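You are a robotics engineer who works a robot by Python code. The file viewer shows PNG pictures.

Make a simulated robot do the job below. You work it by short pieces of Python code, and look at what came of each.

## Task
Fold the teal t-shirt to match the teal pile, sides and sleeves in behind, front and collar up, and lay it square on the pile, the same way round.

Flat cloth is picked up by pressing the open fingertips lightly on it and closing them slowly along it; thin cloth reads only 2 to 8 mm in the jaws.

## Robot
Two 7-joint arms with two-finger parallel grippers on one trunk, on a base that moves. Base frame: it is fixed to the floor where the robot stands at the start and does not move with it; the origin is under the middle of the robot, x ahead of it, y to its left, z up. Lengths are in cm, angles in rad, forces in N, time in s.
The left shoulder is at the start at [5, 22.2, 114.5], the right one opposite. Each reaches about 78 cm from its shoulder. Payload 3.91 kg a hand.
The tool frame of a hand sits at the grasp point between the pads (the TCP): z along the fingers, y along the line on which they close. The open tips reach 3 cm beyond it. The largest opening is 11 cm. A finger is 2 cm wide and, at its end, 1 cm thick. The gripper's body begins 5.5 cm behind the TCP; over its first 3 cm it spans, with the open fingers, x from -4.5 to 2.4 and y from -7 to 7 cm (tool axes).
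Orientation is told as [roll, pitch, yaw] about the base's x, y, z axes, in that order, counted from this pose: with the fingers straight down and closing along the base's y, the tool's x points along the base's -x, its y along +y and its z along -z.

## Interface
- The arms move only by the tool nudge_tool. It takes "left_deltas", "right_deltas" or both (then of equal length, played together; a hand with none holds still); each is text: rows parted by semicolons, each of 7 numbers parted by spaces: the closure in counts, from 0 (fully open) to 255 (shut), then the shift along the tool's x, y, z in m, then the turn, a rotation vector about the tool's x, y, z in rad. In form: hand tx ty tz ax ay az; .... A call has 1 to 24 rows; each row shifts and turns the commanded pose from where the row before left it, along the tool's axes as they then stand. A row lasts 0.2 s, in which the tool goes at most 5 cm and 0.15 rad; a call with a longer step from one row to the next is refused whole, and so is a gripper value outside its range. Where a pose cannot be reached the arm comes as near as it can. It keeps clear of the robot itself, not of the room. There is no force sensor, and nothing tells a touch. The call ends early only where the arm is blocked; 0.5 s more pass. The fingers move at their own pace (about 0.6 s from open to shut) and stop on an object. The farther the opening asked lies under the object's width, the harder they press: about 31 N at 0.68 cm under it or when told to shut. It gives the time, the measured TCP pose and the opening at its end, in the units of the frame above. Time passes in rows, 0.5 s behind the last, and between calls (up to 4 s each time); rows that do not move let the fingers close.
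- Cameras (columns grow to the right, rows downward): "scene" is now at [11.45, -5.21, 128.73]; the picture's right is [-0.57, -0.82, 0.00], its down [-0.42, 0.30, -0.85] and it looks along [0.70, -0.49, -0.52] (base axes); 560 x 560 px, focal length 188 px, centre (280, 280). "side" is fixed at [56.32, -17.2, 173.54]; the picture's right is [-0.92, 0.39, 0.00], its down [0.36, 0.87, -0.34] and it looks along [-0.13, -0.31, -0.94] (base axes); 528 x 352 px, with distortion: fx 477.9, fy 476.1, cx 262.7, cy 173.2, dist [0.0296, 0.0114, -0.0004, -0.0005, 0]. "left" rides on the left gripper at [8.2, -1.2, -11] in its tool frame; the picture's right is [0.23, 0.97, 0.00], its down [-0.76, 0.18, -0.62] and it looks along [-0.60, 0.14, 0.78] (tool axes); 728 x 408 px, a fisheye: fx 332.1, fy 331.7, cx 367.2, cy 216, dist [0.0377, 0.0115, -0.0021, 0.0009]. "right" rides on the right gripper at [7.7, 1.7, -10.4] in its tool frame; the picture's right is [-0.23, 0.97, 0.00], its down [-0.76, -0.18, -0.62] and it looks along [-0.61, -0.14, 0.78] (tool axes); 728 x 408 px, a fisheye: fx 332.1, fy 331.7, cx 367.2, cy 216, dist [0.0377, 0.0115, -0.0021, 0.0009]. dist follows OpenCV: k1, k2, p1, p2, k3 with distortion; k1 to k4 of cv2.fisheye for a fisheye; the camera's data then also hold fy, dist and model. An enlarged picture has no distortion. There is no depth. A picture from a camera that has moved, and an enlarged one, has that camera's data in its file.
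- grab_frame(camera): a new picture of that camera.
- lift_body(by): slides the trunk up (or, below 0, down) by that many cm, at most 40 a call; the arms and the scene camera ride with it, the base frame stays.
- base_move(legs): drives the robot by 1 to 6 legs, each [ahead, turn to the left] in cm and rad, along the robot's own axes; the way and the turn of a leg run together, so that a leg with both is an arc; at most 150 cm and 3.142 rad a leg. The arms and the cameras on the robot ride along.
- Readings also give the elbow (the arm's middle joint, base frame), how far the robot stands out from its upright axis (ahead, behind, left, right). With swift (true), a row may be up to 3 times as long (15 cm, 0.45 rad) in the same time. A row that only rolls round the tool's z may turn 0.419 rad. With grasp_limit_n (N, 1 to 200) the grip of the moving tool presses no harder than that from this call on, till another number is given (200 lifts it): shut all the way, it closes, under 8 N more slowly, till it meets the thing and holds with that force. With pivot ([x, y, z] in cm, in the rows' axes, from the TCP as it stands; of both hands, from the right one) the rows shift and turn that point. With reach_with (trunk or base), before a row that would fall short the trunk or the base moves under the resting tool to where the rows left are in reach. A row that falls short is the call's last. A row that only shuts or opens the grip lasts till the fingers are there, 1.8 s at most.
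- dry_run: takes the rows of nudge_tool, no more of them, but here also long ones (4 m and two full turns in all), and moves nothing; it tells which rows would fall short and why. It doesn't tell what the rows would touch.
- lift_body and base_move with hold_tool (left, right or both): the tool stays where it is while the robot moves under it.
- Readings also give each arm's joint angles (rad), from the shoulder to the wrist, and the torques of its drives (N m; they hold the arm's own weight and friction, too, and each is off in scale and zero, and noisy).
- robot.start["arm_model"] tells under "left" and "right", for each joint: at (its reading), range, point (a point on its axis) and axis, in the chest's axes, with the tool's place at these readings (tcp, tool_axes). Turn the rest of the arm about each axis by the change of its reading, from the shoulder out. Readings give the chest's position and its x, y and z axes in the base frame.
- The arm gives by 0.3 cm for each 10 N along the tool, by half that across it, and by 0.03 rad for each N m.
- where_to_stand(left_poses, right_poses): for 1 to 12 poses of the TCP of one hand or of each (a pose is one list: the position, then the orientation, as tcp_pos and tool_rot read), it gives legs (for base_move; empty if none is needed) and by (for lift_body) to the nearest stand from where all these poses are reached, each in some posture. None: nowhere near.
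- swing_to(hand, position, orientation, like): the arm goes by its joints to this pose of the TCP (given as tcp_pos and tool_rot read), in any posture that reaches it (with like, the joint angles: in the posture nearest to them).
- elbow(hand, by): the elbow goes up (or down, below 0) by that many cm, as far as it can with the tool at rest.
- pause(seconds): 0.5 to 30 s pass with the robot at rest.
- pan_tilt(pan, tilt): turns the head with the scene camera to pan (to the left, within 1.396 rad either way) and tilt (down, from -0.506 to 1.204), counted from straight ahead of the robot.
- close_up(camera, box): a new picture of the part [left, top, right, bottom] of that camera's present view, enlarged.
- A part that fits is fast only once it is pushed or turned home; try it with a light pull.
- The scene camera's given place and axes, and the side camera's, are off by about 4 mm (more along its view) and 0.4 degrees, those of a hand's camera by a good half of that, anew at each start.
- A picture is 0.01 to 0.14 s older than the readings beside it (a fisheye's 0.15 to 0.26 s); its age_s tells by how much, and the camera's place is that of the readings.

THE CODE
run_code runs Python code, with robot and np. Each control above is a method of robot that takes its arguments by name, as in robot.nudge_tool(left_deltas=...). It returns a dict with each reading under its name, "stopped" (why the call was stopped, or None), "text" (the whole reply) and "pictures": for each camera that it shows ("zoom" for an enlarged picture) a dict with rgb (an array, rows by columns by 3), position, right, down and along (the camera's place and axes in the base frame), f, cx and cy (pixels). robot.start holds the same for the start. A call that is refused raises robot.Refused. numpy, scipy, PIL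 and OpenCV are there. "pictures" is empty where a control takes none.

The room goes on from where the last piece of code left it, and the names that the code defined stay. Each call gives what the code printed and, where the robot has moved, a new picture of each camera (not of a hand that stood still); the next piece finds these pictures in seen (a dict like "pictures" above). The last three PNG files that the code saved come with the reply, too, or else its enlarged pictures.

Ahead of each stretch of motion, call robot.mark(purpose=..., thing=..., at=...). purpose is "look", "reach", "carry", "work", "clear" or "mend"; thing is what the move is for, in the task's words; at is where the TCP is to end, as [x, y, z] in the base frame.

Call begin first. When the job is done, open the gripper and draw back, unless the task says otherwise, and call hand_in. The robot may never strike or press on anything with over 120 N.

Request:
begin()

```text
The code runs in /workdir/runs/start0.
t: 0.0
left_tcp_pos: [40.29, -3.36, 112.12]
left_tool_rot: [0.003, -0.002, 0.003]
left_width: 11.01
left_joint angles: [2.058, 0.124, -1.63, 1.44, -1.094, 1.641, -1.819]
left_joint torques: [15.06, 2.22, 7.67, -2.09, 0.06, -0.03, 0.01]
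left_elbow: [31.4, 23.9, 128.3]
right_tcp_pos: [26.37, -36.31, 110.13]
right_tool_rot: [0.0, -0.002, -0.002]
right_width: 11.01
right_joint angles: [0.768, 1.634, -0.199, 2.225, -1.162, 1.981, -2.429]
right_joint torques: [3.83, 6.37, 4.47, -1.38, -0.01, 0.05, 0.07]
right_elbow: [5.4, -52.0, 116.9]
trunk travel left (down, up): [-38.7, 9.6]
robot x, y, heading: [0.31, 0.07, -0.002]
stands out: [45.0, 29.0, 30.0, 58.0]
chest position: [0.0, 0.0, 114.47]
chest axes: [[1.0, 0.0, 0.0], [0.0, 1.0, 0.0], [0.0, 0.0, 1.0]]
head pan, tilt: [-0.611, 0.545]
at 0 s; pictures: scene, right, left, side
```

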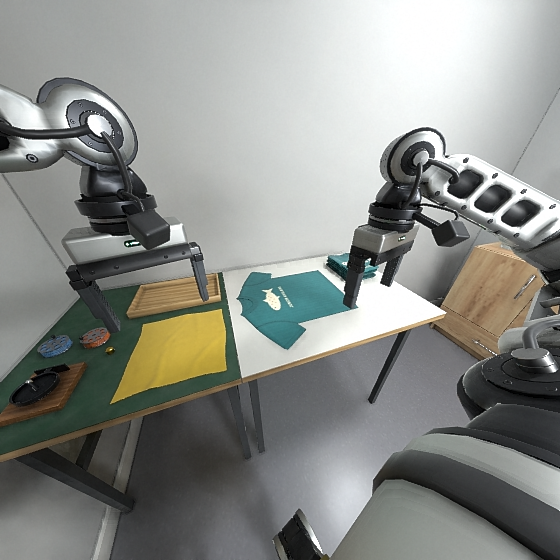

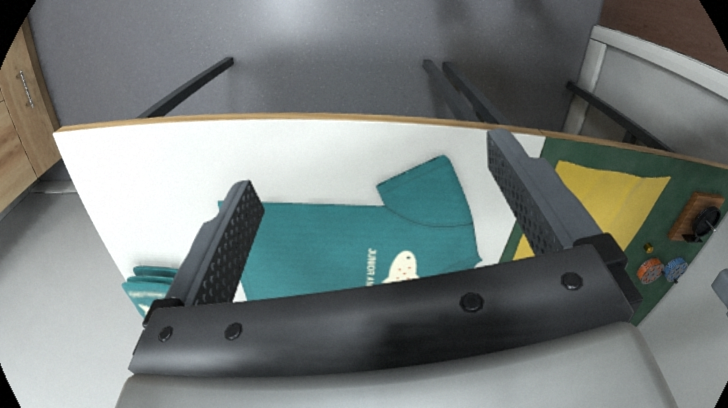

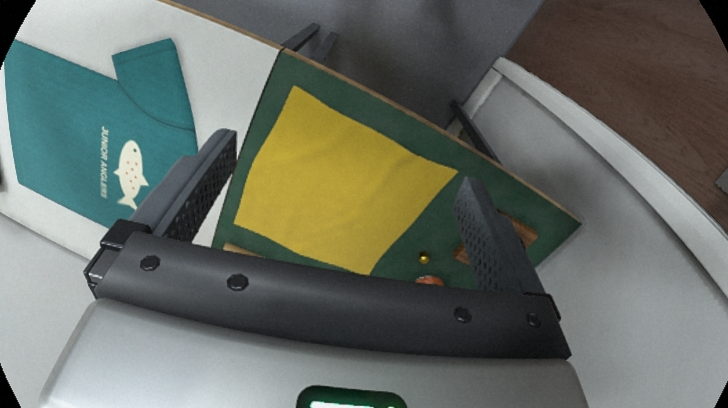

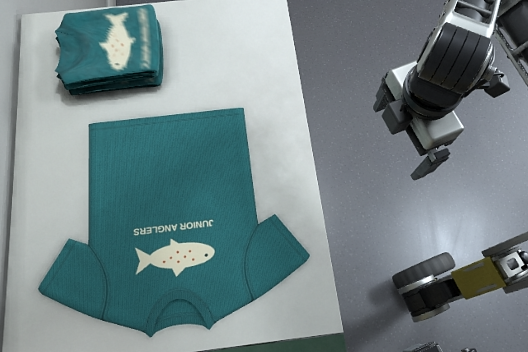

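```python
import json, os
from PIL import Image
print(os.getcwd(), os.listdir('.'))
S=robot.start
print(S.keys())
for k,p in S['pictures'].items():
    print(k,{a:(b if a!='rgb' else b.shape) for a,b in p.items()})
print(S['arm_model'])
r=robot.close_up(camera='side',box=[40,0,190,110])
Image.fromarray(r['pictures']['zoom']['rgb']).save('pile_side.png')
print(r['text'])
r=robot.close_up(camera='side',box=[20,80,330,352])
Image.fromarray(r['pictures']['zoom']['rgb']).save('shirt_side.png')
r=robot.close_up(camera='scene',box=[220,230,400,370])
Image.fromarray(r['pictures']['zoom']['rgb']).save('shirt_scene.png')
```

```text
/workdir/runs/start0 ['now.json', '.link', '.new', '.mark', '.shown', 'printed.txt', 'pics']
dict_keys(['stopped', 'text', 't', 'left_tcp_pos', 'left_tool_rot', 'left_width', 'left_joint angles', 'left_joint torques', 'left_elbow', 'right_tcp_pos', 'right_tool_rot', 'right_width', 'right_joint angles', 'right_joint torques', 'right_elbow', 'trunk travel left (down, up)', 'robot x, y, heading', 'stands out', 'chest position', 'chest axes', 'head pan, tilt', 'pictures', 'arm_model'])
scene {'position': array([ 11.45,  -5.21, 128.73]), 'right': array([-0.5736, -0.8191,  0.    ]), 'down': array([-0.4249,  0.2975, -0.8549]), 'along': array([ 0.7003, -0.4904, -0.5187]), 'f': 187.9, 'cx': 280.0, 'cy': 280.0, 'age_s': 0.04, 'rgb': (560, 560, 3)}
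right {'position': array([ 18.66, -34.59, 120.47]), 'right': array([2.273e-01, 9.738e-01, 2.000e-04]), 'down': array([ 0.7614, -0.1779,  0.6235]), 'along': array([ 0.6072, -0.1415, -0.7819]), 'f': 332.1, 'cx': 367.2, 'cy': 216.0, 'fy': 331.7, 'dist': array([ 0.0377,  0.0115, -0.0021,  0.0009]), 'model': 'fisheye', 'age_s': 0.184, 'rgb': (408, 728, 3)}
left {'position': array([ 31.99,  -4.63, 123.13]), 'right': array([-0.2292,  0.9734,  0.0041]), 'down': array([0.7628, 0.177 , 0.622 ]), 'along': array([ 0.6047,  0.1457, -0.783 ]), 'f': 332.1, 'cx': 367.2, 'cy': 216.0, 'fy': 331.7, 'dist': array([ 0.0377,  0.0115, -0.0021,  0.0009]), 'model': 'fisheye', 'age_s': 0.169, 'rgb': (408, 728, 3)}
side {'position': array([ 56.32, -17.2 , 173.54]), 'right': array([-0.922 ,  0.3873,  0.    ]), 'down': array([ 0.3646,  0.8679, -0.3373]), 'along': array([-0.1306, -0.311 , -0.9414]), 'f': 477.9, 'cx': 262.7, 'cy': 173.2, 'fy': 476.1, 'dist': array([ 0.0296,  0.0114, -0.0004, -0.0005,  0.    ]), 'model': 'radial', 'age_s': 0.049, 'rgb': (352, 528, 3)}
{'left': {'at': [2.05757, 0.12339, -1.62926, 1.44007, -1.09502, 1.63991, -1.81898], 'range': [[-1.15192, 2.96706], [-0.40143, 2.56563], [-2.56563, 2.56563], [0.03491, 2.51327], [-2.86234, 2.86234], [-2.00713, 2.00713], [-3.00197, 3.00197]], 'point': [[5.0, 15.78, 0.0], [5.0, 22.22, 0.0], [12.83, 23.32, 4.14], [31.38, 23.9, 13.83], [35.37, 15.5, 15.36], [40.25, -3.42, 16.65], [40.26, -3.4, 11.15]], 'axis': [[0.0, -1.0, 0.0], [-0.4678, 0.0, 0.8838], [-0.8771, -0.123, -0.4642], [0.4606, 0.0581, -0.8857], [-0.2491, 0.9662, -0.0662], [0.9683, 0.2498, 0.0028], [-0.002, -0.0035, 1.0]], 'slides': [False, False, False, False, False, False, False], 'tcp': [40.29, -3.36, -2.35], 'tool_axes': [[-1.0, -0.0043, -0.002], [-0.0043, 1.0, 0.0035], [0.002,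 0.0035, -1.0]]}, 'right': {'at': [0.76794, 1.63345, -0.19932, 2.22599, -1.16274, 1.9806, -2.4288], 'range': [[-1.15192, 2.96706], [-0.40143, 2.56563], [-2.56563, 2.56563], [0.03491, 2.51327], [-2.86234, 2.86234], [-2.00713, 2.00713], [-3.00197, 3.00197]], 'point': [[5.0, -15.78, 0.0], [5.0, -22.22, 0.0], [4.61, -31.13, 0.4], [5.39, -51.95, 2.42], [12.75, -48.03, 6.83], [26.35, -36.32, 14.66], [26.35, -36.31, 9.16]], 'axis': [[0.0, -1.0, 0.0], [-0.7193, 0.0, -0.6946], [-0.0435, -0.998, 0.0451], [-0.5371, 0.0614, 0.8413], [0.6945, 0.5983, 0.3997], [-0.6525, 0.7578, -0.0003], [0.0013, 0.0007, -1.0]], 'slides': [False, False, False, False, False, False, False], 'tcp': [26.37, -36.31, -4.34], 'tool_axes': [[-1.0, 0.0018, -0.0013], [0.0018, 1.0, 0.0007], [0.0013, 0.0007, -1.0]]}}
3.22 times; it has an f, cx and cy of its own
at 0 s; pictures: pile_side.png, shirt_side.png, shirt_scene.png
```

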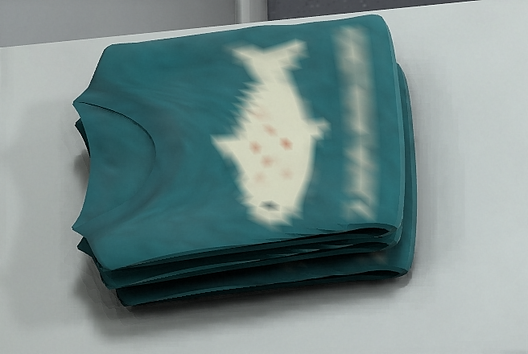

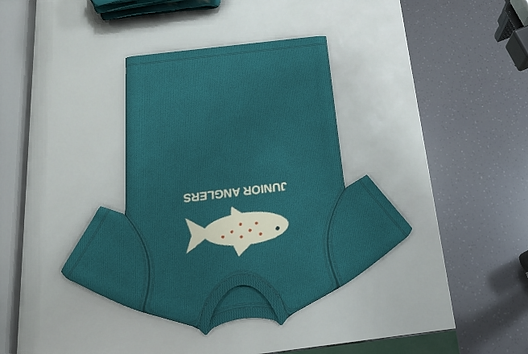

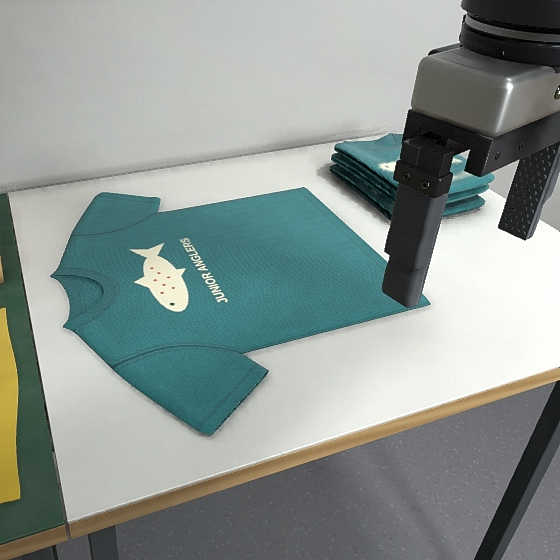

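```python
import cv2
def ray(p,u,v):
    m=p.get('model',None)
    fy=p.get('fy',p['f'])
    K=np.array([[p['f'],0,p['cx']],[0,fy,p['cy']],[0,0,1.]])
    pt=np.array([[[u,v]]],float)
    if m=='fisheye':
        x,y=cv2.fisheye.undistortPoints(pt,K,np.array(p['dist'],float)).ravel()
    elif m=='radial':
        x,y=cv2.undistortPoints(pt,K,np.array(p['dist'],float)).ravel()
    else:
        x,y=(u-p['cx'])/p['f'],(v-p['cy'])/fy
    d=np.array(p['right'])*x+np.array(p['down'])*y+np.array(p['along'])
    return np.array(p['position'],float),d/np.linalg.norm(d)
def onz(p,u,v,z):
    o,d=ray(p,u,v); return o+d*(z-o[2])/d[2]
def proj(p,X):
    X=np.atleast_2d(np.array(X,float))-np.array(p['position'])
    c=np.stack([X@np.array(p['right']),X@np.array(p['down']),X@np.array(p['along'])],1)
    fy=p.get('fy',p['f']); m=p.get('model',None)
    x=c[:,0]/c[:,2]; y=c[:,1]/c[:,2]
    if m=='fisheye':
        r=np.hypot(c[:,0],c[:,1]); th=np.arctan2(r,c[:,2]); k=p['dist']
        td=th*(1+k[0]*th**2+k[1]*th**4+k[2]*th**6+k[3]*th**8)
        x=c[:,0]/np.maximum(r,1e-9)*td; y=c[:,1]/np.maximum(r,1e-9)*td
    elif m=='radial':
        k=p['dist']; r2=x*x+y*y; s=1+k[0]*r2+k[1]*r2**2+k[4]*r2**3
        x,y=x*s+2*k[2]*x*y+k[3]*(r2+2*x*x), y*s+k[2]*(r2+2*y*y)+2*k[3]*x*y
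    return np.stack([p['f']*x+p['cx'],fy*y+p['cy']],1)
def tri(obs):
    A=np.zeros((3,3));b=np.zeros(3);R=[]
    for p,u,v in obs:
        o,d=ray(p,u,v);M=np.eye(3)-np.outer(d,d);A+=M;b+=M@o;R.append((o,M))
    X=np.linalg.solve(A,b)
    return X,[round(float(np.linalg.norm(M@(X-o))),2) for o,M in R]
def zoom(cam,box,name=None):
    r=robot.close_up(camera=cam,box=box); p=r['pictures']['zoom']
    if name: Image.fromarray(p['rgb']).save(name)
    return p
np.set_printoptions(precision=2,suppress=True)
P0=S['pictures']
zs=zoom('side',[20,80,330,352]); zc=zoom('scene',[220,230,400,370]); zp=zoom('side',[40,0,190,110])
print({k:v for k,v in zs.items() if k!='rgb'})
pts={'hemL':((126,57),(304,187)),'hemR':((326,36),(430,304)),'slRtip':((412,229),(209,435)),'slRin':((366,175),(268,371)),'slLtip':((61,271),(102,192)),'slLin':((101,207),(160,198)),'neckL':((206,334),(50,275)),'neckR':((281,324),(63,326)),'eye':((278,228),(172,305))}
for k,(a,b) in pts.items():
    print(k,*tri([(zs,*a),(zc,*b)]))
zl=zoom('left',[0,0,260,260],'zl.png')
zr=zoom('right',[190,110,500,310],'zr.png')
zq=zoom('scene',[310,235,400,300],'zq.png')
```

```text
{'position': array([ 56.32, -17.2 , 173.54]), 'right': array([-0.92,  0.39,  0.  ]), 'down': array([ 0.36,  0.87, -0.34]), 'along': array([-0.13, -0.31, -0.94]), 'f': 622.0, 'cx': 350.9, 'cy': 121.5, 'age_s': 0.049}
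hemL [ 73.09 -72.86  80.7 ] [0.26, 0.26]
hemR [ 41.25 -63.64  80.68] [0.22, 0.22]
slRtip [ 41.53 -28.78  80.47] [0.15, 0.15]
slRin [ 44.55 -39.14  80.54] [0.22, 0.22]
slLtip [ 91.25 -43.14  80.92] [0.32, 0.32]
slLin [ 83.33 -49.87  81.24] [0.23, 0.23]
neckL [ 74.6  -26.54  80.78] [0.15, 0.15]
neckR [ 64.39 -23.71  80.54] [0.15, 0.15]
eye [ 59.96 -36.68  80.65] [0.18, 0.18]
at 0 s; pictures: zl.png, zr.png, zq.png
```

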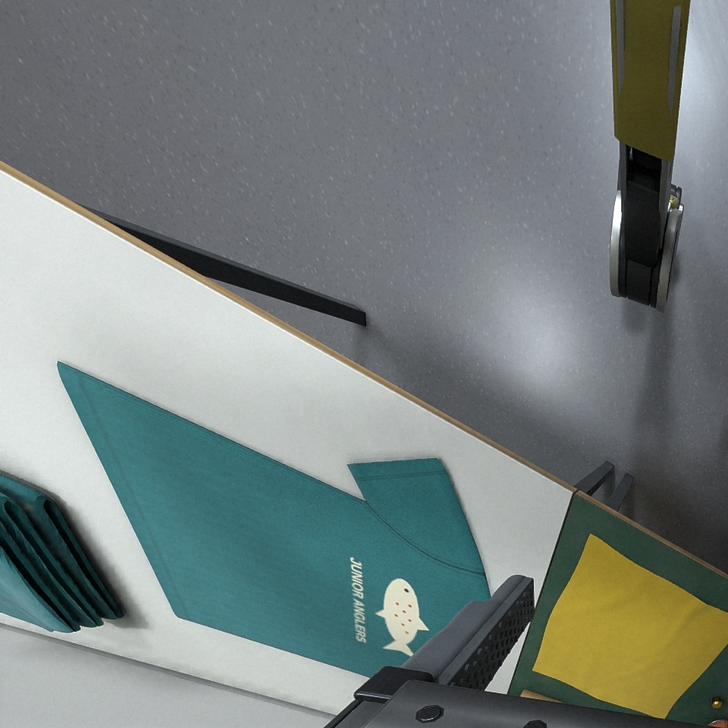

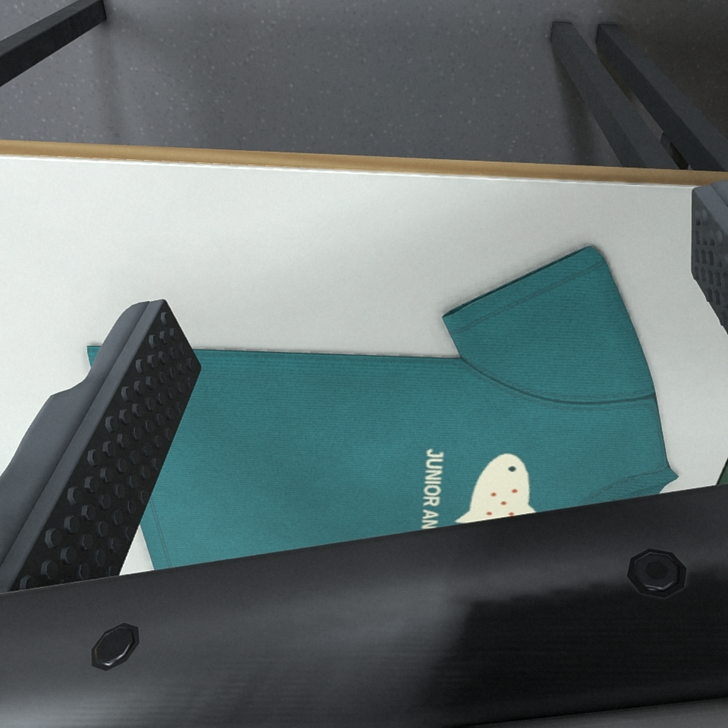

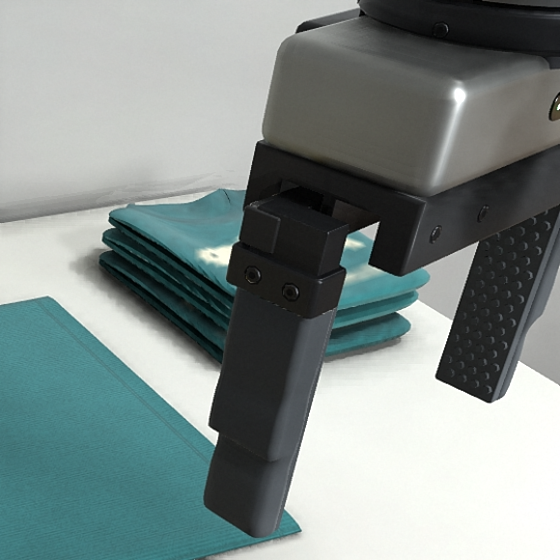

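```python
O={'hemR':[(zs,326,36),(zc,430,304),(zl,58,362),(zr,87,346)],
'slRtip':[(zs,412,229),(zc,209,435),(zl,441,459),(zr,598,246)],
'slRin':[(zs,366,175),(zc,268,371),(zl,347,465),(zr,442,315)],
'eye':[(zs,278,228),(zc,172,305),(zl,407,591),(zr,512,468)],
'hemL':[(zs,126,57),(zc,304,187),(zl,177,617)]}
for k,o in O.items():
    print(k,*tri(o), 'hands+side', *tri([o[0]]+o[2:]))
def ortho(p,z,c,ex,ey,W,H,s=8):
    # image x along ex, image y (down) along ey
    u,v=np.meshgrid((np.arange(W*s)+.5)/s-W/2,(np.arange(H*s)+.5)/s-H/2)
    X=np.stack([c[0]+u*ex[0]+v*ey[0],c[1]+u*ex[1]+v*ey[1],np.full_like(u,z)],-1)
    uv=proj(p,X.reshape(-1,3)).reshape(H*s,W*s,2).astype(np.float32)
    return cv2.remap(p['rgb'],uv[...,0],uv[...,1],cv2.INTER_CUBIC)
def grid(im,c,ex,ey,W,H,s,step=10,cc=None):
    im=im.copy()
    for a in np.arange(-200,200,step):
        x=int((a+W/2)*s)
        if 0<=x<W*s:
            cv2.line(im,(x,0),(x,H*s),(255,255,0),1); cv2.putText(im,str(a),(x+2,12),0,0.4,(255,0,0),1)
        y=int((a+H/2)*s)
        if 0<=y<H*s:
            cv2.line(im,(0,y),(W*s,y),(255,255,0),1); cv2.putText(im,str(a),(2,y-2),0,0.4,(255,0,0),1)
    return im
im=ortho(P0['side'],80.5,(60,-60),(0,-1),(-1,0),110,90,8)
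Image.fromarray(grid(im,0,0,0,110,90,8)).save('o.png')
# table edge
for uv in [(287,0),(344,333),(23,0),(13,350)]:
    print(uv,onz(P0['side'],*uv,80.2))
for uv in [(0,457),(242,377),(446,313),(340,256),(222,272)]:
    print('scene',uv,onz(P0['scene'],*uv,80.2))
```

```text
hemR [ 41.36 -63.81  80.53] [0.25, 0.23, 0.22, 0.22] hands+side [ 41.41 -63.76  80.5 ] [0.2, 0.14, 0.29]
slRtip [ 41.55 -28.67  80.52] [0.06, 0.25, 0.18, 0.15] hands+side [ 41.6  -28.6   80.48] [0.04, 0.14, 0.12]
slRin [ 44.59 -39.23  80.47] [0.26, 0.18, 0.03, 0.1] hands+side [ 44.62 -39.19  80.44] [0.21, 0.07, 0.15]
eye [ 60.08 -36.75  80.6 ] [0.22, 0.19, 0.15, 0.18] hands+side [ 60.12 -36.7   80.61] [0.19, 0.09, 0.22]
hemL [ 73.16 -72.91  80.57] [0.21, 0.32, 0.12] hands+side [ 73.22 -72.78  80.49] [0.05, 0.05]
(287, 0) [ 21.07 -86.21  80.2 ]
(344, 333) [ 41.71 -13.23  80.2 ]
(23, 0) [  78.48 -109.82   80.2 ]
(13, 350) [ 98.21 -34.07  80.2 ]
scene (0, 457) [53.78 31.83 80.2 ]
scene (242, 377) [ 41.63 -13.86  80.2 ]
scene (446, 313) [ 20.08 -89.51  80.2 ]
scene (340, 256) [ 79.17 -98.83  80.2 ]
scene (222, 272) [101.55 -30.39  80.2 ]
at 0 s; pictures: o.png
```

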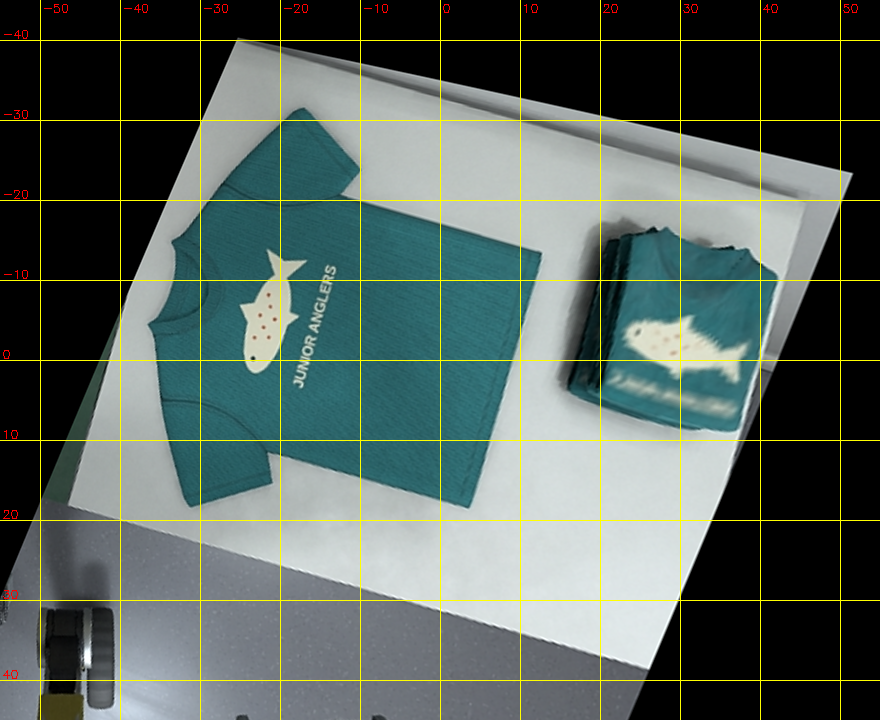

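```python
import subprocess
print(os.cpu_count())
TH=np.arctan2(-0.272,0.962)
eA=np.array([np.cos(TH),np.sin(TH),0]); eL=np.array([-np.sin(TH),np.cos(TH),0]); eZ=np.array([0,0,1.])
RT=np.stack([eA,eL,eZ],1)
def T(X): return np.array(X,float)@RT
def B(X): return np.array(X,float)@RT.T
for k,uv in {'hemFar':(126,57),'hemNear':(326,36),'slNtip':(412,229),'slNin':(366,175),'pitN':(345,187),'shN':(338,288),'neckN':(281,324),'neckF':(206,334),'shF':(144,313),'slFtip':(61,271),'slFin':(101,207),'pitF':(125,214),'eye':(278,228),'txtN':(287,186),'txtF':(184,198),'backneck':(243,317)}.items():
    print(k,T(onz(zs,*uv,80.5)))
for uv in [(425,275),(432,345),(480,275)]: print('wheel',onz(P0['side'],*uv,10))
z1=zoom('side',[45,0,175,105],'z1.png')
z2=zoom('left',[0,100,70,230],'z2.png')
z3=zoom('right',[110,250,190,330],'z3.png')
```

```text
2
hemFar [ 90.28 -50.06  80.5 ]
hemNear [ 57.1  -49.89  80.5 ]
slNtip [ 47.82 -16.24  80.5 ]
slNin [ 53.57 -25.34  80.5 ]
pitN [ 57.01 -23.85  80.5 ]
shN [59.8  -9.09 80.5 ]
neckN [68.42 -5.15 80.5 ]
neckF [79.07 -5.1  80.5 ]
shF [87.75 -9.03 80.5 ]
slFtip [ 99.74 -16.42  80.5 ]
slFin [ 94.06 -25.28  80.5 ]
pitF [ 90.45 -23.76  80.5 ]
eye [ 67.71 -18.84  80.5 ]
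txtN [ 65.81 -25.09  80.5 ]
txtF [ 81.54 -25.14  80.5 ]
backneck [73.73 -6.76 80.5 ]
wheel [ -2.55 -16.43  10.  ]
wheel [ 6.39  3.76 10.  ]
wheel [-19.46  -9.43  10.  ]
at 0 s; pictures: z1.png, z2.png, z3.png
```

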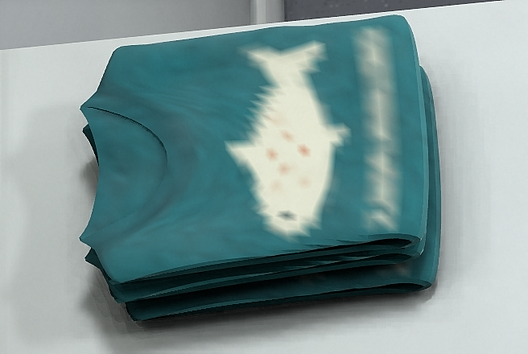

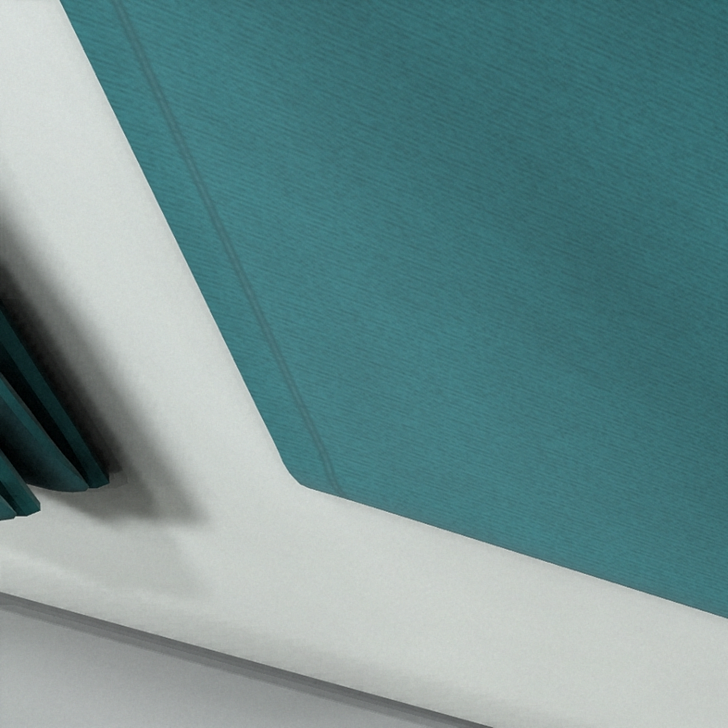

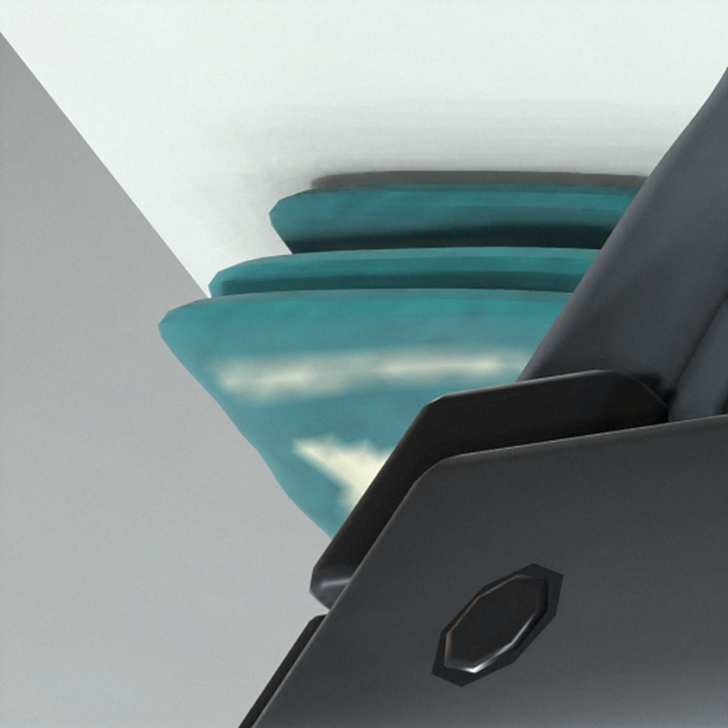

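```python
for k,o in {'shL':[(z1,110,281),(zq,109,212)],'neck1':[(z1,80,240),(zq,132,203)],'neck2':[(z1,80,105),(zq,222,189)],'foldR':[(z1,399,15),(zq,430,275),(z3,162,320)],'botfoldR':[(z1,428,70),(zq,410,325),(z3,270,213)],'botshL':[(z1,135,320),(zq,100,262)]}.items():
    X,e=tri(o); print(k,T(X),e)
for z in (86.5,87.5):
  print(z,[T(onz(z1,*uv,z))[:2] for uv in [(117,47),(80,105),(80,240),(110,281),(419,243),(399,15),(286,216),(372,30),(380,225)]])
im=ortho(z1,87,B([82,-66,0]),-eL,-eA,36,36,20)
Image.fromarray(grid(im,0,0,0,36,36,20,5)).save('o.png')
```

```text
shL [ 93.29 -57.29  86.23] [0.34, 0.34]
neck1 [ 95.41 -60.95  85.64] [0.43, 0.43]
neck2 [ 95.72 -71.03  85.53] [0.27, 0.27]
foldR [ 74.73 -75.32  85.97] [0.33, 0.28, 0.05]
botfoldR [ 73.63 -73.59  82.47] [0.41, 0.19, 0.28]
botshL [ 93.65 -57.38  81.16] [0.3, 0.3]
86.5 [array([ 93.09, -74.19]), array([ 95.38, -69.96]), array([ 95.15, -59.9 ]), array([ 93.26, -56.75]), array([ 74.28, -57.12]), array([ 74.76, -74.49]), array([ 82.43, -60.07]), array([ 76.57, -73.52]), array([ 76.63, -58.71])]
87.5 [array([ 92.69, -73.36]), array([ 94.96, -69.17]), array([ 94.73, -59.22]), array([ 92.86, -56.11]), array([ 74.11, -56.48]), array([ 74.58, -73.65]), array([ 82.16, -59.4 ]), array([ 76.36, -72.68]), array([ 76.43, -58.05])]
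at 0 s; pictures: o.png
```

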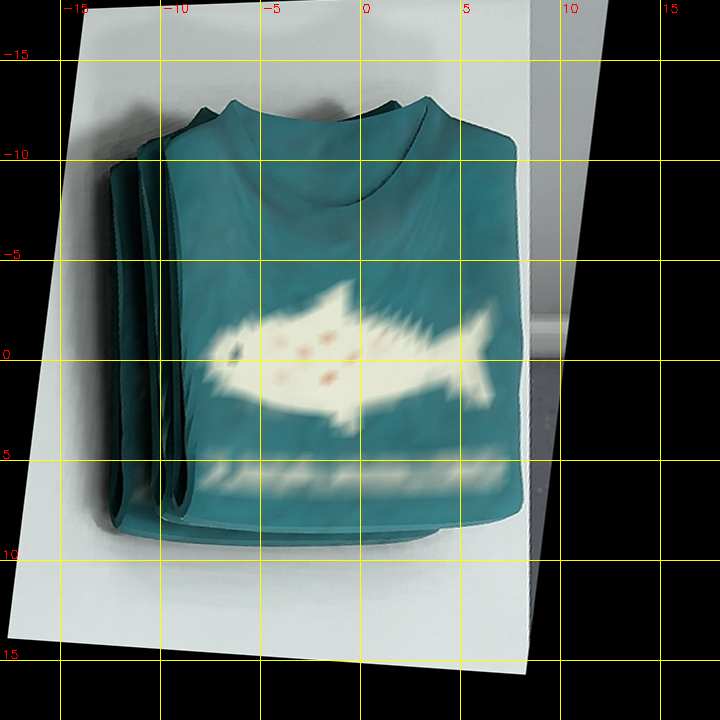

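```python
z4=zoom('side',[370,190,528,352],'z4.png')
z5=zoom('scene',[220,330,560,560],'z5.png')
def pose(t,rpy=(0,0,0)):
    return list(B(t))+[rpy[0],rpy[1],rpy[2]+TH]
h=np.pi/2
for name,Lp,Rp in [('fold1',[pose([64.5,-9.5,83],(0,0,-h)),pose([83,-9.5,83],(0,0,-h)),pose([48,-9.5,120],(0,0,-h))],[pose([64.5,-48.5,83],(0,0,h)),pose([83,-48.5,83],(0,0,h)),pose([48,-48.5,120],(0,0,h))]),
   ('pile',[pose([93,-58,90]),pose([75,-58,110])],[pose([93,-74,90]),pose([75,-74,110])])]:
    try:
        r=robot.where_to_stand(left_poses=Lp,right_poses=Rp); print(name,r['text'])
    except Exception as e: print(name,e)
import shutil,importlib.util
print(shutil.which('gcc'),shutil.which('cc'),[ (m,importlib.util.find_spec(m) is not None) for m in ['numba','matplotlib']])
```

```text
fold1 legs: [[0.0, -1.19], [40.39, 0.0], [0.0, 0.929]]
by: -10.0
pile legs: None
by: None
None None [('numba', False), ('matplotlib', False)]
at 0 s; pictures: scene, side, z4.png, z5.png
```

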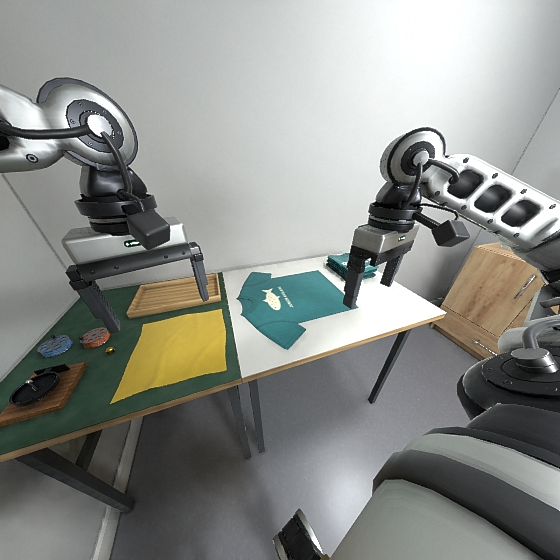

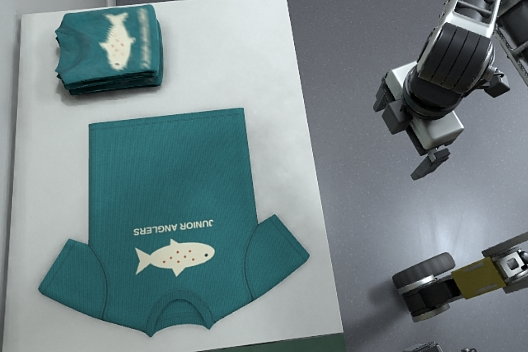

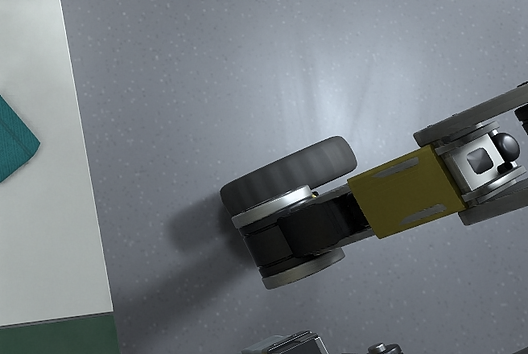

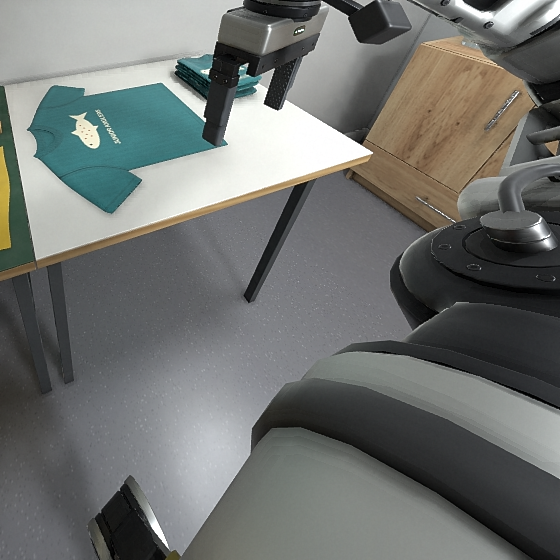

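```python
from scipy.spatial.transform import Rotation as Ro, Slerp
from scipy.optimize import least_squares
R0=np.diag([-1.,1,-1])
def Rrpy(r): return Ro.from_euler('xyz',r).as_matrix()@R0
def rpyR(R): return Ro.from_matrix(R@R0).as_euler('xyz')
def Rz(a): return Ro.from_rotvec([0,0,a]).as_matrix()
def Rv(v): return Ro.from_rotvec(v).as_matrix()
AM=S['arm_model']
def fk(h,q):
    m=AM[h]; R=np.eye(3); t=np.zeros(3); pts=[]
    for i in range(7):
        p=np.array(m['point'][i]); a=np.array(m['axis'][i]); a=a/np.linalg.norm(a)
        pts.append(R@p+t)
        Ri=Rv(a*(q[i]-m['at'][i])); t=R@(p-Ri@p)+t; R=R@Ri
    return R@np.array(m['tcp'])+t, R@np.array(m['tool_axes']).T, np.array(pts)
def ik(h,p,R,q0,w=0.05):
    rg=np.array(AM[h]['range'])
    def f(q):
        a,b,_=fk(h,q)
        return np.r_[(a-p),20*Ro.from_matrix(b@R.T).as_rotvec(),w*(q-q0)]
    s=least_squares(f,np.clip(q0,rg[:,0]+.031,rg[:,1]-.031),bounds=(rg[:,0]+.03,rg[:,1]-.03),max_nfev=60)
    return s.x,np.linalg.norm(s.fun[:6])
def tochest(st,p,R):
    # st=(A,L,heading rel table,chest z); p,R in table frame
    Q=Rz(st[2]); return Q.T@(np.array(p,float)-np.array([st[0],st[1],st[3]])),Q.T@R
def Rt(yaw,tiltA=0,tiltL=0):
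    # table-frame tool orientation; tiltA>0: fingers point to +A ; tiltL>0: fingers point to +L
    return Rv([tiltL,-tiltA,0])@Rz(yaw)@R0
st=(28,-45,0,104.5)
for hnd,Lc in (('left',-9.5),('right',-48.5)):
    for yaw in (-h,h):
        q=np.array(AM[hnd]['at']); print(hnd,yaw)
        for p,t in [((65,Lc,100),0),((82.7,Lc,90),0),((82.7,Lc,83),0),((83,Lc,105),.3),((85,Lc,119),.65),((68,Lc-4,102),.65),((52,Lc-4,84),.65)]:
            q,e=ik(hnd,*tochest(st,p,Rt(yaw,t)),q); print('  ',p,q,round(e,2),fk(hnd,q)[2][3])
for A in (80,84,86,88,90,92):
    r=robot.where_to_stand(left_poses=[pose([A,-20,83])],right_poses=[pose([A,-62,83])])
    x=np.array([0.31,0.07,0]);hd=0
    if r['legs'] is None: print(A,None); continue
    for a,t in r['legs']:
        x=x+a*np.array([np.cos(hd+t/2),np.sin(hd+t/2),0]); hd+=t
    print(A,T(x),hd-TH,r['by'])
```

```text
left -1.5707963267948966
   (65, -9.5, 100) [ 1.82  1.12 -1.33  2.29 -1.36  1.98 -2.97] 16.06 [19.05 48.22  4.1 ]
   (82.7, -9.5, 90) [ 2.21  0.78 -2.54  1.93 -2.04  0.94 -2.97] 17.19 [23.64 42.32 11.77]
   (82.7, -9.5, 83) [ 2.03  0.79 -2.54  1.85 -2.17  0.83 -2.97] 15.53 [25.25 42.54  8.2 ]
   (83, -9.5, 105) [ 2.54  0.79 -2.54  1.98 -2.01  0.98 -2.97] 16.93 [18.68 42.67 16.88]
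   (85, -9.5, 119) [ 2.72  0.78 -2.54  1.86 -2.15  0.85 -2.97] 15.98 [15.54 42.4  19.28]
   (68, -13.5, 102) [ 2.79  0.96 -2.54  2.48 -1.98  1.25 -2.97] 9.28 [12.8  45.95 16.32]
   (52, -13.5, 84) [ 2.04  1.12 -2.54  2.48 -2.35  1.28 -2.97] 13.15 [18.2  48.52  4.9 ]
left 1.5707963267948966
   (65, -9.5, 100) [ 2.15  1.28 -1.75  1.89 -1.29  1.87 -0.93] 0.0 [13.88 50.19  5.39]
   (82.7, -9.5, 90) [ 1.79  0.8  -1.82  1.13 -1.39  1.56 -1.27] 0.0 [26.64 42.27  4.42]
   (82.7, -9.5, 83) [ 1.67  0.81 -1.85  1.14 -1.42  1.42 -1.26] 0.0 [26.96 42.34  1.63]
   (83, -9.5, 105) [ 2.06  0.88 -1.72  1.24 -1.46  1.61 -1.21] 0.0 [23.36 43.81  9.33]
   (85, -9.5, 119) [ 2.24  0.8  -1.64  1.11 -1.54  1.53 -1.27] 0.0 [22.47 42.23 13.57]
   (68, -13.5, 102) [ 2.18  1.44 -1.69  2.27 -1.68  1.45 -0.73] 0.0 [ 9.95 51.47  3.14]
   (52, -13.5, 84) [ 0.81  2.14 -1.42  2.48 -1.74  0.34 -1.22] 7.47 [-5.32 48.31 10.15]
right -1.5707963267948966
   (65, -48.5, 100) [-1.12  2.54  1.55  1.97 -1.15  1.48 -0.19] 4.7 [ 28.09 -37.53  11.07]
   (82.7, -48.5, 90) [-1.12  2.54  1.13  1.7  -1.25  1.01 -0.58] 10.97 [ 28.34 -37.68  10.29]
   (82.7, -48.5, 83) [-1.12  2.54  0.97  1.77 -1.29  0.83 -0.57] 12.47 [ 28.38 -37.82  10.  ]
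   (83, -48.5, 105) [-1.12  2.54  1.5   1.66 -1.47  1.28 -0.51] 8.74 [ 28.13 -37.53  10.98]
   (85, -48.5, 119) [-0.96  2.54  1.57  1.62 -1.63  1.23 -0.55] 9.6 [ 25.99 -37.53  14.66]
   (68, -52.5, 102) [-1.08  2.54  1.57  2.21 -1.73  1.55  0.03] 0.86 [ 27.56 -37.53  12.11]
   (52, -52.5, 84) [-1.12  2.54  1.13  2.48 -1.83  1.17  0.31] 10.03 [ 28.34 -37.68  10.29]
right 1.5707963267948966
   (65, -48.5, 100) [ 1.63  0.3  -1.14  1.88 -1.41  1.98 -2.97] 3.38 [ 33.84 -29.4    2.59]
   (82.7, -48.5, 90) [ 2.03  0.22 -2.11  1.66 -1.57  1.04 -2.97] 11.39 [ 31.83 -27.02  12.13]
   (82.7, -48.5, 83) [ 2.04  0.09 -2.39  1.64 -1.57  0.73 -2.97] 10.18 [ 32.19 -23.49  12.21]
   (83, -48.5, 105) [ 2.3   0.25 -2.03  1.69 -1.57  1.13 -2.97] 10.73 [ 27.51 -27.9   18.73]
   (85, -48.5, 119) [ 2.7   0.11 -2.35  1.64 -1.57  0.77 -2.97] 10.62 [ 18.94 -24.09  26.31]
   (68, -52.5, 102) [ 2.53  0.45 -2.04  2.22 -1.57  1.15 -2.97] 1.03 [ 21.53 -33.44  22.15]
   (52, -52.5, 84) [ 1.56  0.05 -1.85  2.48 -2.1   1.98 -2.25] 4.06 [ 34.81 -21.87  -0.93]
80 [ 28.97 -46.3    0.  ] 0.013551658227894225 -10.0
84 [ 28.97 -46.3    0.  ] 0.013551658227894225 -10.0
86 [ 28.97 -46.3    0.  ] 0.013551658227894225 -10.0
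88 [ 28.97 -46.3    0.  ] 0.013551658227894225 -10.0
90 None
92 None
at 0 s; pictures: scene, side
```

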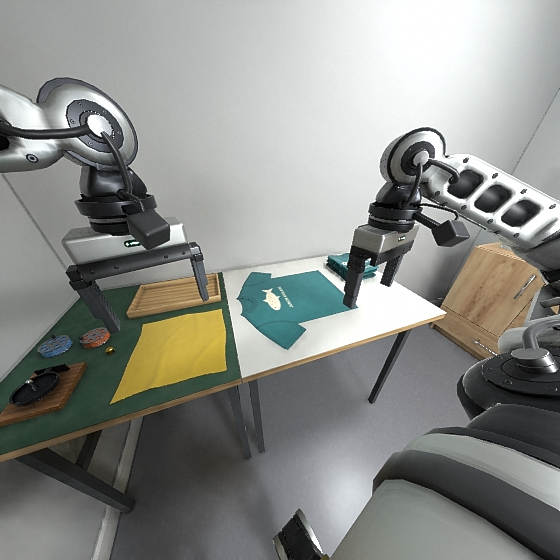

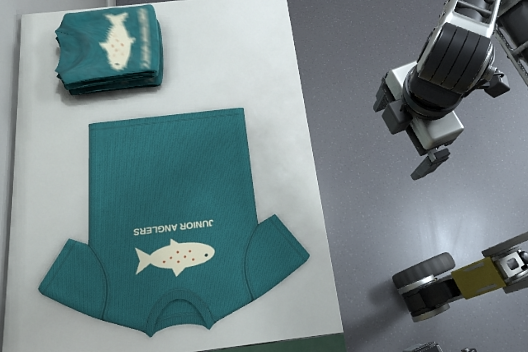

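```python
def cnt(w): return int(round(np.clip(255*(1-w/11.0),0,255)))
def mkrows(p,R,seq):
    out=[]
    for p2,R2,g in seq:
        t=R.T@(np.array(p2)-p)/100; a=Ro.from_matrix(R.T@R2).as_rotvec()
        out.append('%d %.6f %.6f %.6f %.6f %.6f %.6f'%(g,*t,*a)); p,R=np.array(p2),R2
    return '; '.join(out)
def tip2tcp(tip,R): return np.array(tip,float)-3*R[:,2]
cur={hd:(np.array(S[hd+'_tcp_pos']),Rrpy(S[hd+'_tool_rot'])) for hd in ('left','right')}
def emu(st,seqs):
    kw={}
    for hd,seq in seqs.items():
        s=[]
        for tip,R in seq:
            p,Rc=tochest(st,tip2tcp(tip,R),R); s.append((p+np.array([0,0,114.47]),Rc,128))
        kw[hd+'_deltas']=mkrows(*cur[hd],s)
    try: return robot.dry_run(**kw)['text']
    except robot.Refused as e: return 'REFUSED '+str(e)
def strip(c,phi):
    u=np.array([-np.sin(phi),-np.cos(phi),0]); v=np.array([np.cos(phi),-np.sin(phi),0])
    o=np.array([c[0],c[1],0])-22.5*u-9*v
    return lambda a,b,z: o+a*u+b*v+np.array([0,0,z])
phi=0.35; F=strip((70.5,-28.5),phi)
def op1(hd):
    s=1 if hd=='left' else -1; Lc=-9.8 if s>0 else -48.4; uu=4.7 if s>0 else 43.3
    return [((64.6,Lc,90),Rt(s*h)),((64.6,Lc,80.2),Rt(s*h)),((64.6,Lc,100),Rt(s*h,.2)),(F(uu,-1,115),Rz(-phi)@Rt(s*h,.3)),(F(uu,18,96),Rz(-phi)@Rt(s*h,.3)),(F(uu,10,88),Rz(-phi)@Rt(s*h,.5)),(F(uu,2.5,81.3),Rz(-phi)@Rt(s*h,.5)),(F(uu,-1.5,82),Rz(-phi)@Rt(s*h,.4))]
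def op2pick(hd,t=.15,out=True):
    if hd=='left': R=Rz(-phi)@Rt(np.pi,t); vv=1.7
    else: R=Rz(-phi)@Rt(-np.pi if out else 0,-t); vv=16.3
    return [(F(22.8,vv,90),R),(F(22.8,vv,80.5),R),(F(22.8,vv,103),R)]
for st in [(28,-44,0.1,114.47),(25,-42,0.1,114.47),(28,-42,0.0,114.47)]:
    print(st); print(emu(st,{hd:op1(hd)+op2pick(hd) for hd in cur}))
```

```text
(28, -44, 0.1, 114.47)
right hand would fall short: row 1, 2, 3, 4, 5, 6, 7, 8, 9, 10, 11 (row 1: joint 1, 2 at its end (1 is at the shoulder); short by 3.3 cm and 0.157 rad; no clear posture reaches the last pose from here; it does with the base 30.0 cm ahead and 0.0 to the left; with reach_with the robot looks for a place from which the rows are in reach)
(25, -42, 0.1, 114.47)
right hand would fall short: row 1, 2, 3, 4, 5, 6, 7, 8, 9, 10, 11 (row 1: joint 1, 2 at its end (1 is at the shoulder); short by 2.0 cm and 0.087 rad; no clear posture reaches the last pose from here; it does with the base 30.0 cm ahead and 0.0 to the left and the trunk moved by -15.0; it does with the tool turned by [0.471, -0.227, -0.087] rad about the base axes; with reach_with the robot looks for a place from which the rows are in reach)
(28, -42, 0.0, 114.47)
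every row is in reach
at 0 s; pictures: scene, side
```

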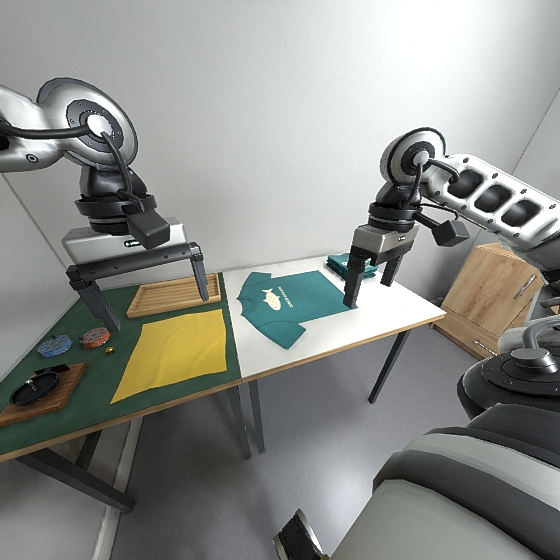

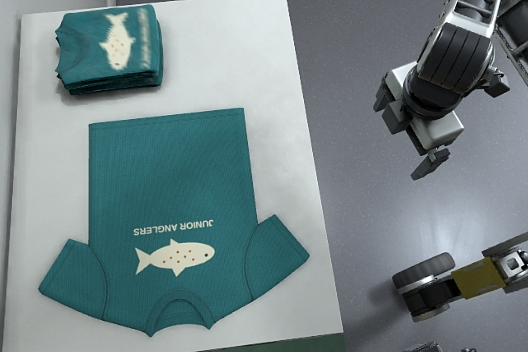

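```python
def emu2(seqs):
    kw={}
    for hd,seq in seqs.items():
        s=[]
        for st,tip,R in seq:
            p,Rc=tochest(st,tip2tcp(tip,R),R); s.append((p+np.array([0,0,114.47]),Rc,128))
        kw[hd+'_deltas']=mkrows(*cur[hd],s)
    try: return robot.dry_run(**kw)['text']
    except robot.Refused as e: return 'REFUSED '+str(e)
def pile(hd,t=.15,out=True):
    yaw=h if hd=='left' else (h if out else -h); s=1 if hd=='left' else -1
    Rf=lambda a: Rv([0,-a,0])@Rv([-s*t,0,0])@Rz(yaw)@R0
    Lc=-66+s*7.3
    return [((78,Lc+15,107),Rz(.5)@Rf(.5)),((95,Lc,105),Rf(.9)),((85,Lc,96),Rf(.7)),((76,Lc,88),Rf(.55)),((71,Lc,89),Rf(.5))]
for (A,L,hd1,hd2) in [(28,-42,0,0),(28,-42,0,-.2),(28,-44,0,0),(28,-44,.1,-.1),(28,-46,.15,.15),(28,-46,.1,0),(28,-48,.15,.0)]:
    s1=(A,L,hd1,114.47); s2=(A,L,hd2,114.47)
    seqs={}
    for hd in cur:
        s=1 if hd=='left' else -1
        first=[(s1,(A+42,L+(15 if s>0 else -28),101),Rt(s*.6))]
        o=op1(hd)
        seqs[hd]=first+[(s1,*x) for x in [o[1],o[4],o[6]]+op2pick(hd)[1:]]+[(s2,*x) for x in pile(hd)]
    print((A,L,hd1,hd2),emu2(seqs))
```

```text
(28, -42, 0, 0) right hand would fall short: row 2, 3, 4, 5, 6, 7 (row 2: joint 1, 2 at its end (1 is at the shoulder); short by 10.6 cm and 0.332 rad; another posture of the arm reaches the last pose; with reach_with the robot looks for a place from which the rows are in reach)
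(28, -42, 0, -0.2) right hand would fall short: row 2, 3, 4, 5, 6, 7, 8 (row 2: joint 1, 2 at its end (1 is at the shoulder); short by 10.6 cm and 0.332 rad; another posture of the arm reaches the last pose; with reach_with the robot looks for a place from which the rows are in reach)
(28, -44, 0, 0) right hand would fall short: row 2, 3, 4, 5, 6, 7 (row 2: joint 1, 2 at its end (1 is at the shoulder); short by 12.3 cm and 0.367 rad; another posture of the arm reaches the last pose; with reach_with the robot looks for a place from which the rows are in reach)
(28, -44, 0.1, -0.1) right hand would fall short: row 2, 3, 4, 5, 6, 7 (row 2: joint 1, 2 at its end (1 is at the shoulder); short by 8.5 cm and 0.262 rad; another posture of the arm reaches the last pose; with reach_with the robot looks for a place from which the rows are in reach)
(28, -46, 0.15, 0.15) left hand would fall short: row 8 (row 8: joint 2 at its end (1 is at the shoulder); short by 2.1 cm and 0.052 rad; another posture of the arm reaches the last pose; with reach_with the robot looks for a place from which the rows are in reach)
right hand would fall short: row 2, 3, 4, 5, 6, 7 (row 2: joint 1, 2 at its end (1 is at the shoulder); short by 8.4 cm and 0.244 rad; another posture of the arm reaches the last pose; with reach_with the robot looks for a place from which the rows are in reach)
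(28, -46, 0.1, 0) right hand would fall short: row 2, 3, 4, 5, 6, 7 (row 2: joint 1, 2 at its end (1 is at the shoulder); short by 10.1 cm and 0.297 rad; another posture of the arm reaches the last pose; with reach_with the robot looks for a place from which the rows are in reach)
(28, -48, 0.15, 0.0) right hand would fall short: row 2, 3, 4, 5, 6, 7 (row 2: joint 1, 2 at its end (1 is at the shoulder); short by 10.1 cm and 0.279 rad; another posture of the arm reaches the last pose; with reach_with the robot looks for a place from which the rows are in reach)
at 0 s; pictures: scene, side
```

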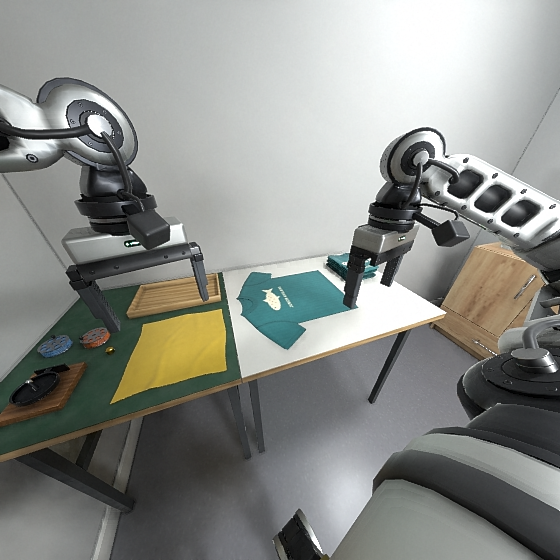

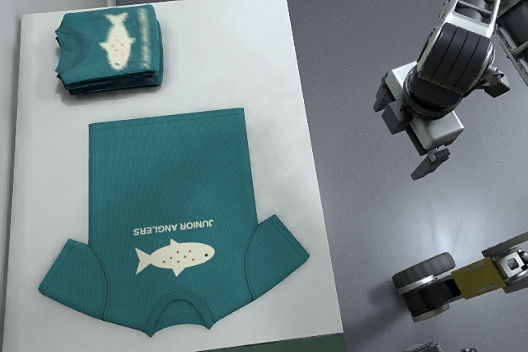

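```python
for (A,L,hd1,hd2) in [(28,-42,0,0),(28,-43,0,0),(28,-44,0,0),(28,-44,.1,0),(28.5,-45,0.0,0)]:
    s1=(A,L,hd1,114.47); s2=(A,L,hd2,114.47)
    seqs={}
    for hd in cur:
        s=1 if hd=='left' else -1
        first=[(s1,(A+(40 if s>0 else 27),L+(15 if s>0 else -22),94),Rt(s*.6))]
        o=op1(hd)
        seqs[hd]=first+[(s1,*x) for x in [o[1],o[4],o[6]]+op2pick(hd)[1:]]+[(s2,*x) for x in pile(hd)]
    print((A,L,hd1,hd2),emu2(seqs))
```

```text
(28, -42, 0, 0) every row is in reach
(28, -43, 0, 0) right hand would fall short: row 5 (row 5: joint 2 at its end (1 is at the shoulder); short by 0.6 cm and 0.035 rad; another posture of the arm reaches the last pose; with reach_with the robot looks for a place from which the rows are in reach)
(28, -44, 0, 0) right hand would fall short: row 5, 6 (row 5: joint 2 at its end (1 is at the shoulder); short by 1.4 cm and 0.087 rad; another posture of the arm reaches the last pose; with reach_with the robot looks for a place from which the rows are in reach)
(28, -44, 0.1, 0) right hand would fall short: row 1, 2 (row 1: joint 4 at its end (1 is at the shoulder); short by 5.7 cm and 0.227 rad; another posture of the arm reaches the last pose; with reach_with the robot looks for a place from which the rows are in reach)
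(28.5, -45, 0.0, 0) right hand would fall short: row 5, 6 (row 5: joint 2 at its end (1 is at the shoulder); short by 1.9 cm and 0.105 rad; another posture of the arm reaches the last pose; with reach_with the robot looks for a place from which the rows are in reach)
at 0 s; pictures: scene, side
```

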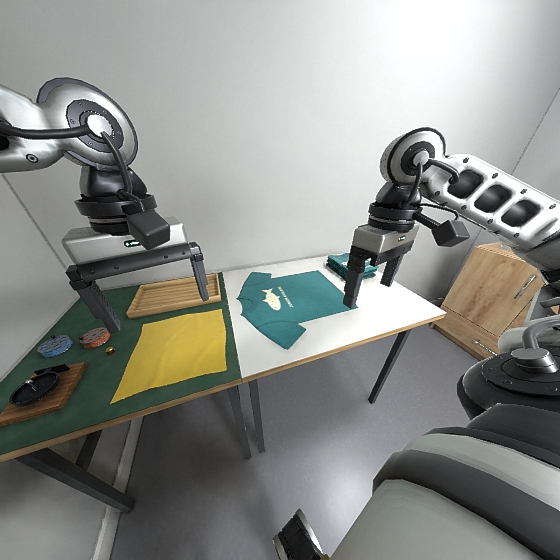

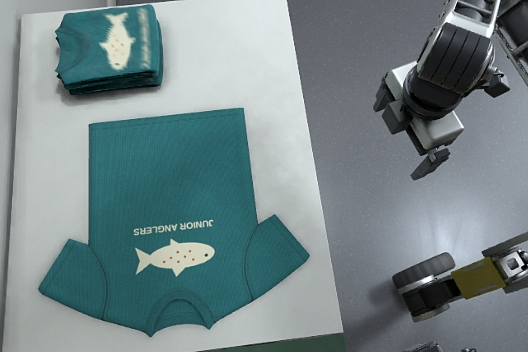

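```python
robot.mark(purpose='reach',thing='teal t-shirt',at=[float(x) for x in B([64.6,-9.8,83.2])])
r=robot.base_move(legs=[[6*1.676,-1.676],[23.3,0],[16.5*1.4,1.4]])
print(r['text'])
x=r['robot x, y, heading']; print(T([x[0],x[1],0]),x[2]-TH)
r=robot.pan_tilt(pan=0.0,tilt=0.8)
print(r['text'])
```

```text
t: 9.5
left_tcp_pos: [52.49, -62.96, 112.09]
left_tool_rot: [0.003, -0.002, -0.284]
left_width: 11.01
left_joint angles: [2.056, 0.122, -1.628, 1.438, -1.096, 1.641, -1.819]
left_joint torques: [15.12, 2.08, 7.52, -2.18, 0.06, -0.02, 0.02]
left_elbow: [51.7, -34.3, 128.3]
right_tcp_pos: [29.75, -90.52, 110.11]
right_tool_rot: [0.0, -0.002, -0.291]
right_width: 11.01
right_joint angles: [0.763, 1.634, -0.195, 2.227, -1.162, 1.979, -2.428]
right_joint torques: [4.19, 6.57, 4.49, -1.38, -0.02, 0.07, 0.08]
right_elbow: [5.1, -99.5, 116.9]
trunk travel left (down, up): [-38.7, 9.6]
robot x, y, heading: [14.65, -47.94, -0.291]
stands out: [45.0, 29.0, 30.0, 58.0]
chest position: [14.83, -48.2, 114.47]
chest axes: [[0.9584, -0.2856, -0.0002], [0.2856, 0.9584, -0.0001], [0.0003, 0.0, 1.0]]
head pan, tilt: [-0.611, 0.545]
[ 27.14 -42.15   0.  ] -0.015448341772105745
t: 10.9
left_tcp_pos: [52.48, -62.95, 112.1]
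left_tool_rot: [0.003, -0.002, -0.284]
left_width: 11.01
left_joint angles: [2.056, 0.122, -1.628, 1.438, -1.096, 1.641, -1.819]
left_joint torques: [15.06, 2.45, 7.65, -2.11, 0.06, -0.04, 0.02]
left_elbow: [51.7, -34.3, 128.3]
right_tcp_pos: [29.75, -90.51, 110.11]
right_tool_rot: [0.0, -0.002, -0.291]
right_width: 11.01
right_joint angles: [0.764, 1.634, -0.195, 2.227, -1.162, 1.979, -2.428]
right_joint torques: [3.72, 6.3, 4.49, -1.32, -0.01, 0.04, 0.07]
right_elbow: [5.2, -99.5, 116.9]
trunk travel left (down, up): [-38.7, 9.6]
robot x, y, heading: [14.66, -47.95, -0.291]
stands out: [45.0, 29.0, 30.0, 58.0]
chest position: [14.82, -48.21, 114.47]
chest axes: [[0.9584, -0.2853, 0.0], [0.2853, 0.9584, 0.0], [0.0, 0.0, 1.0]]
head pan, tilt: [0.002, 0.799]
at 11 s; pictures: scene, right, left, side
```

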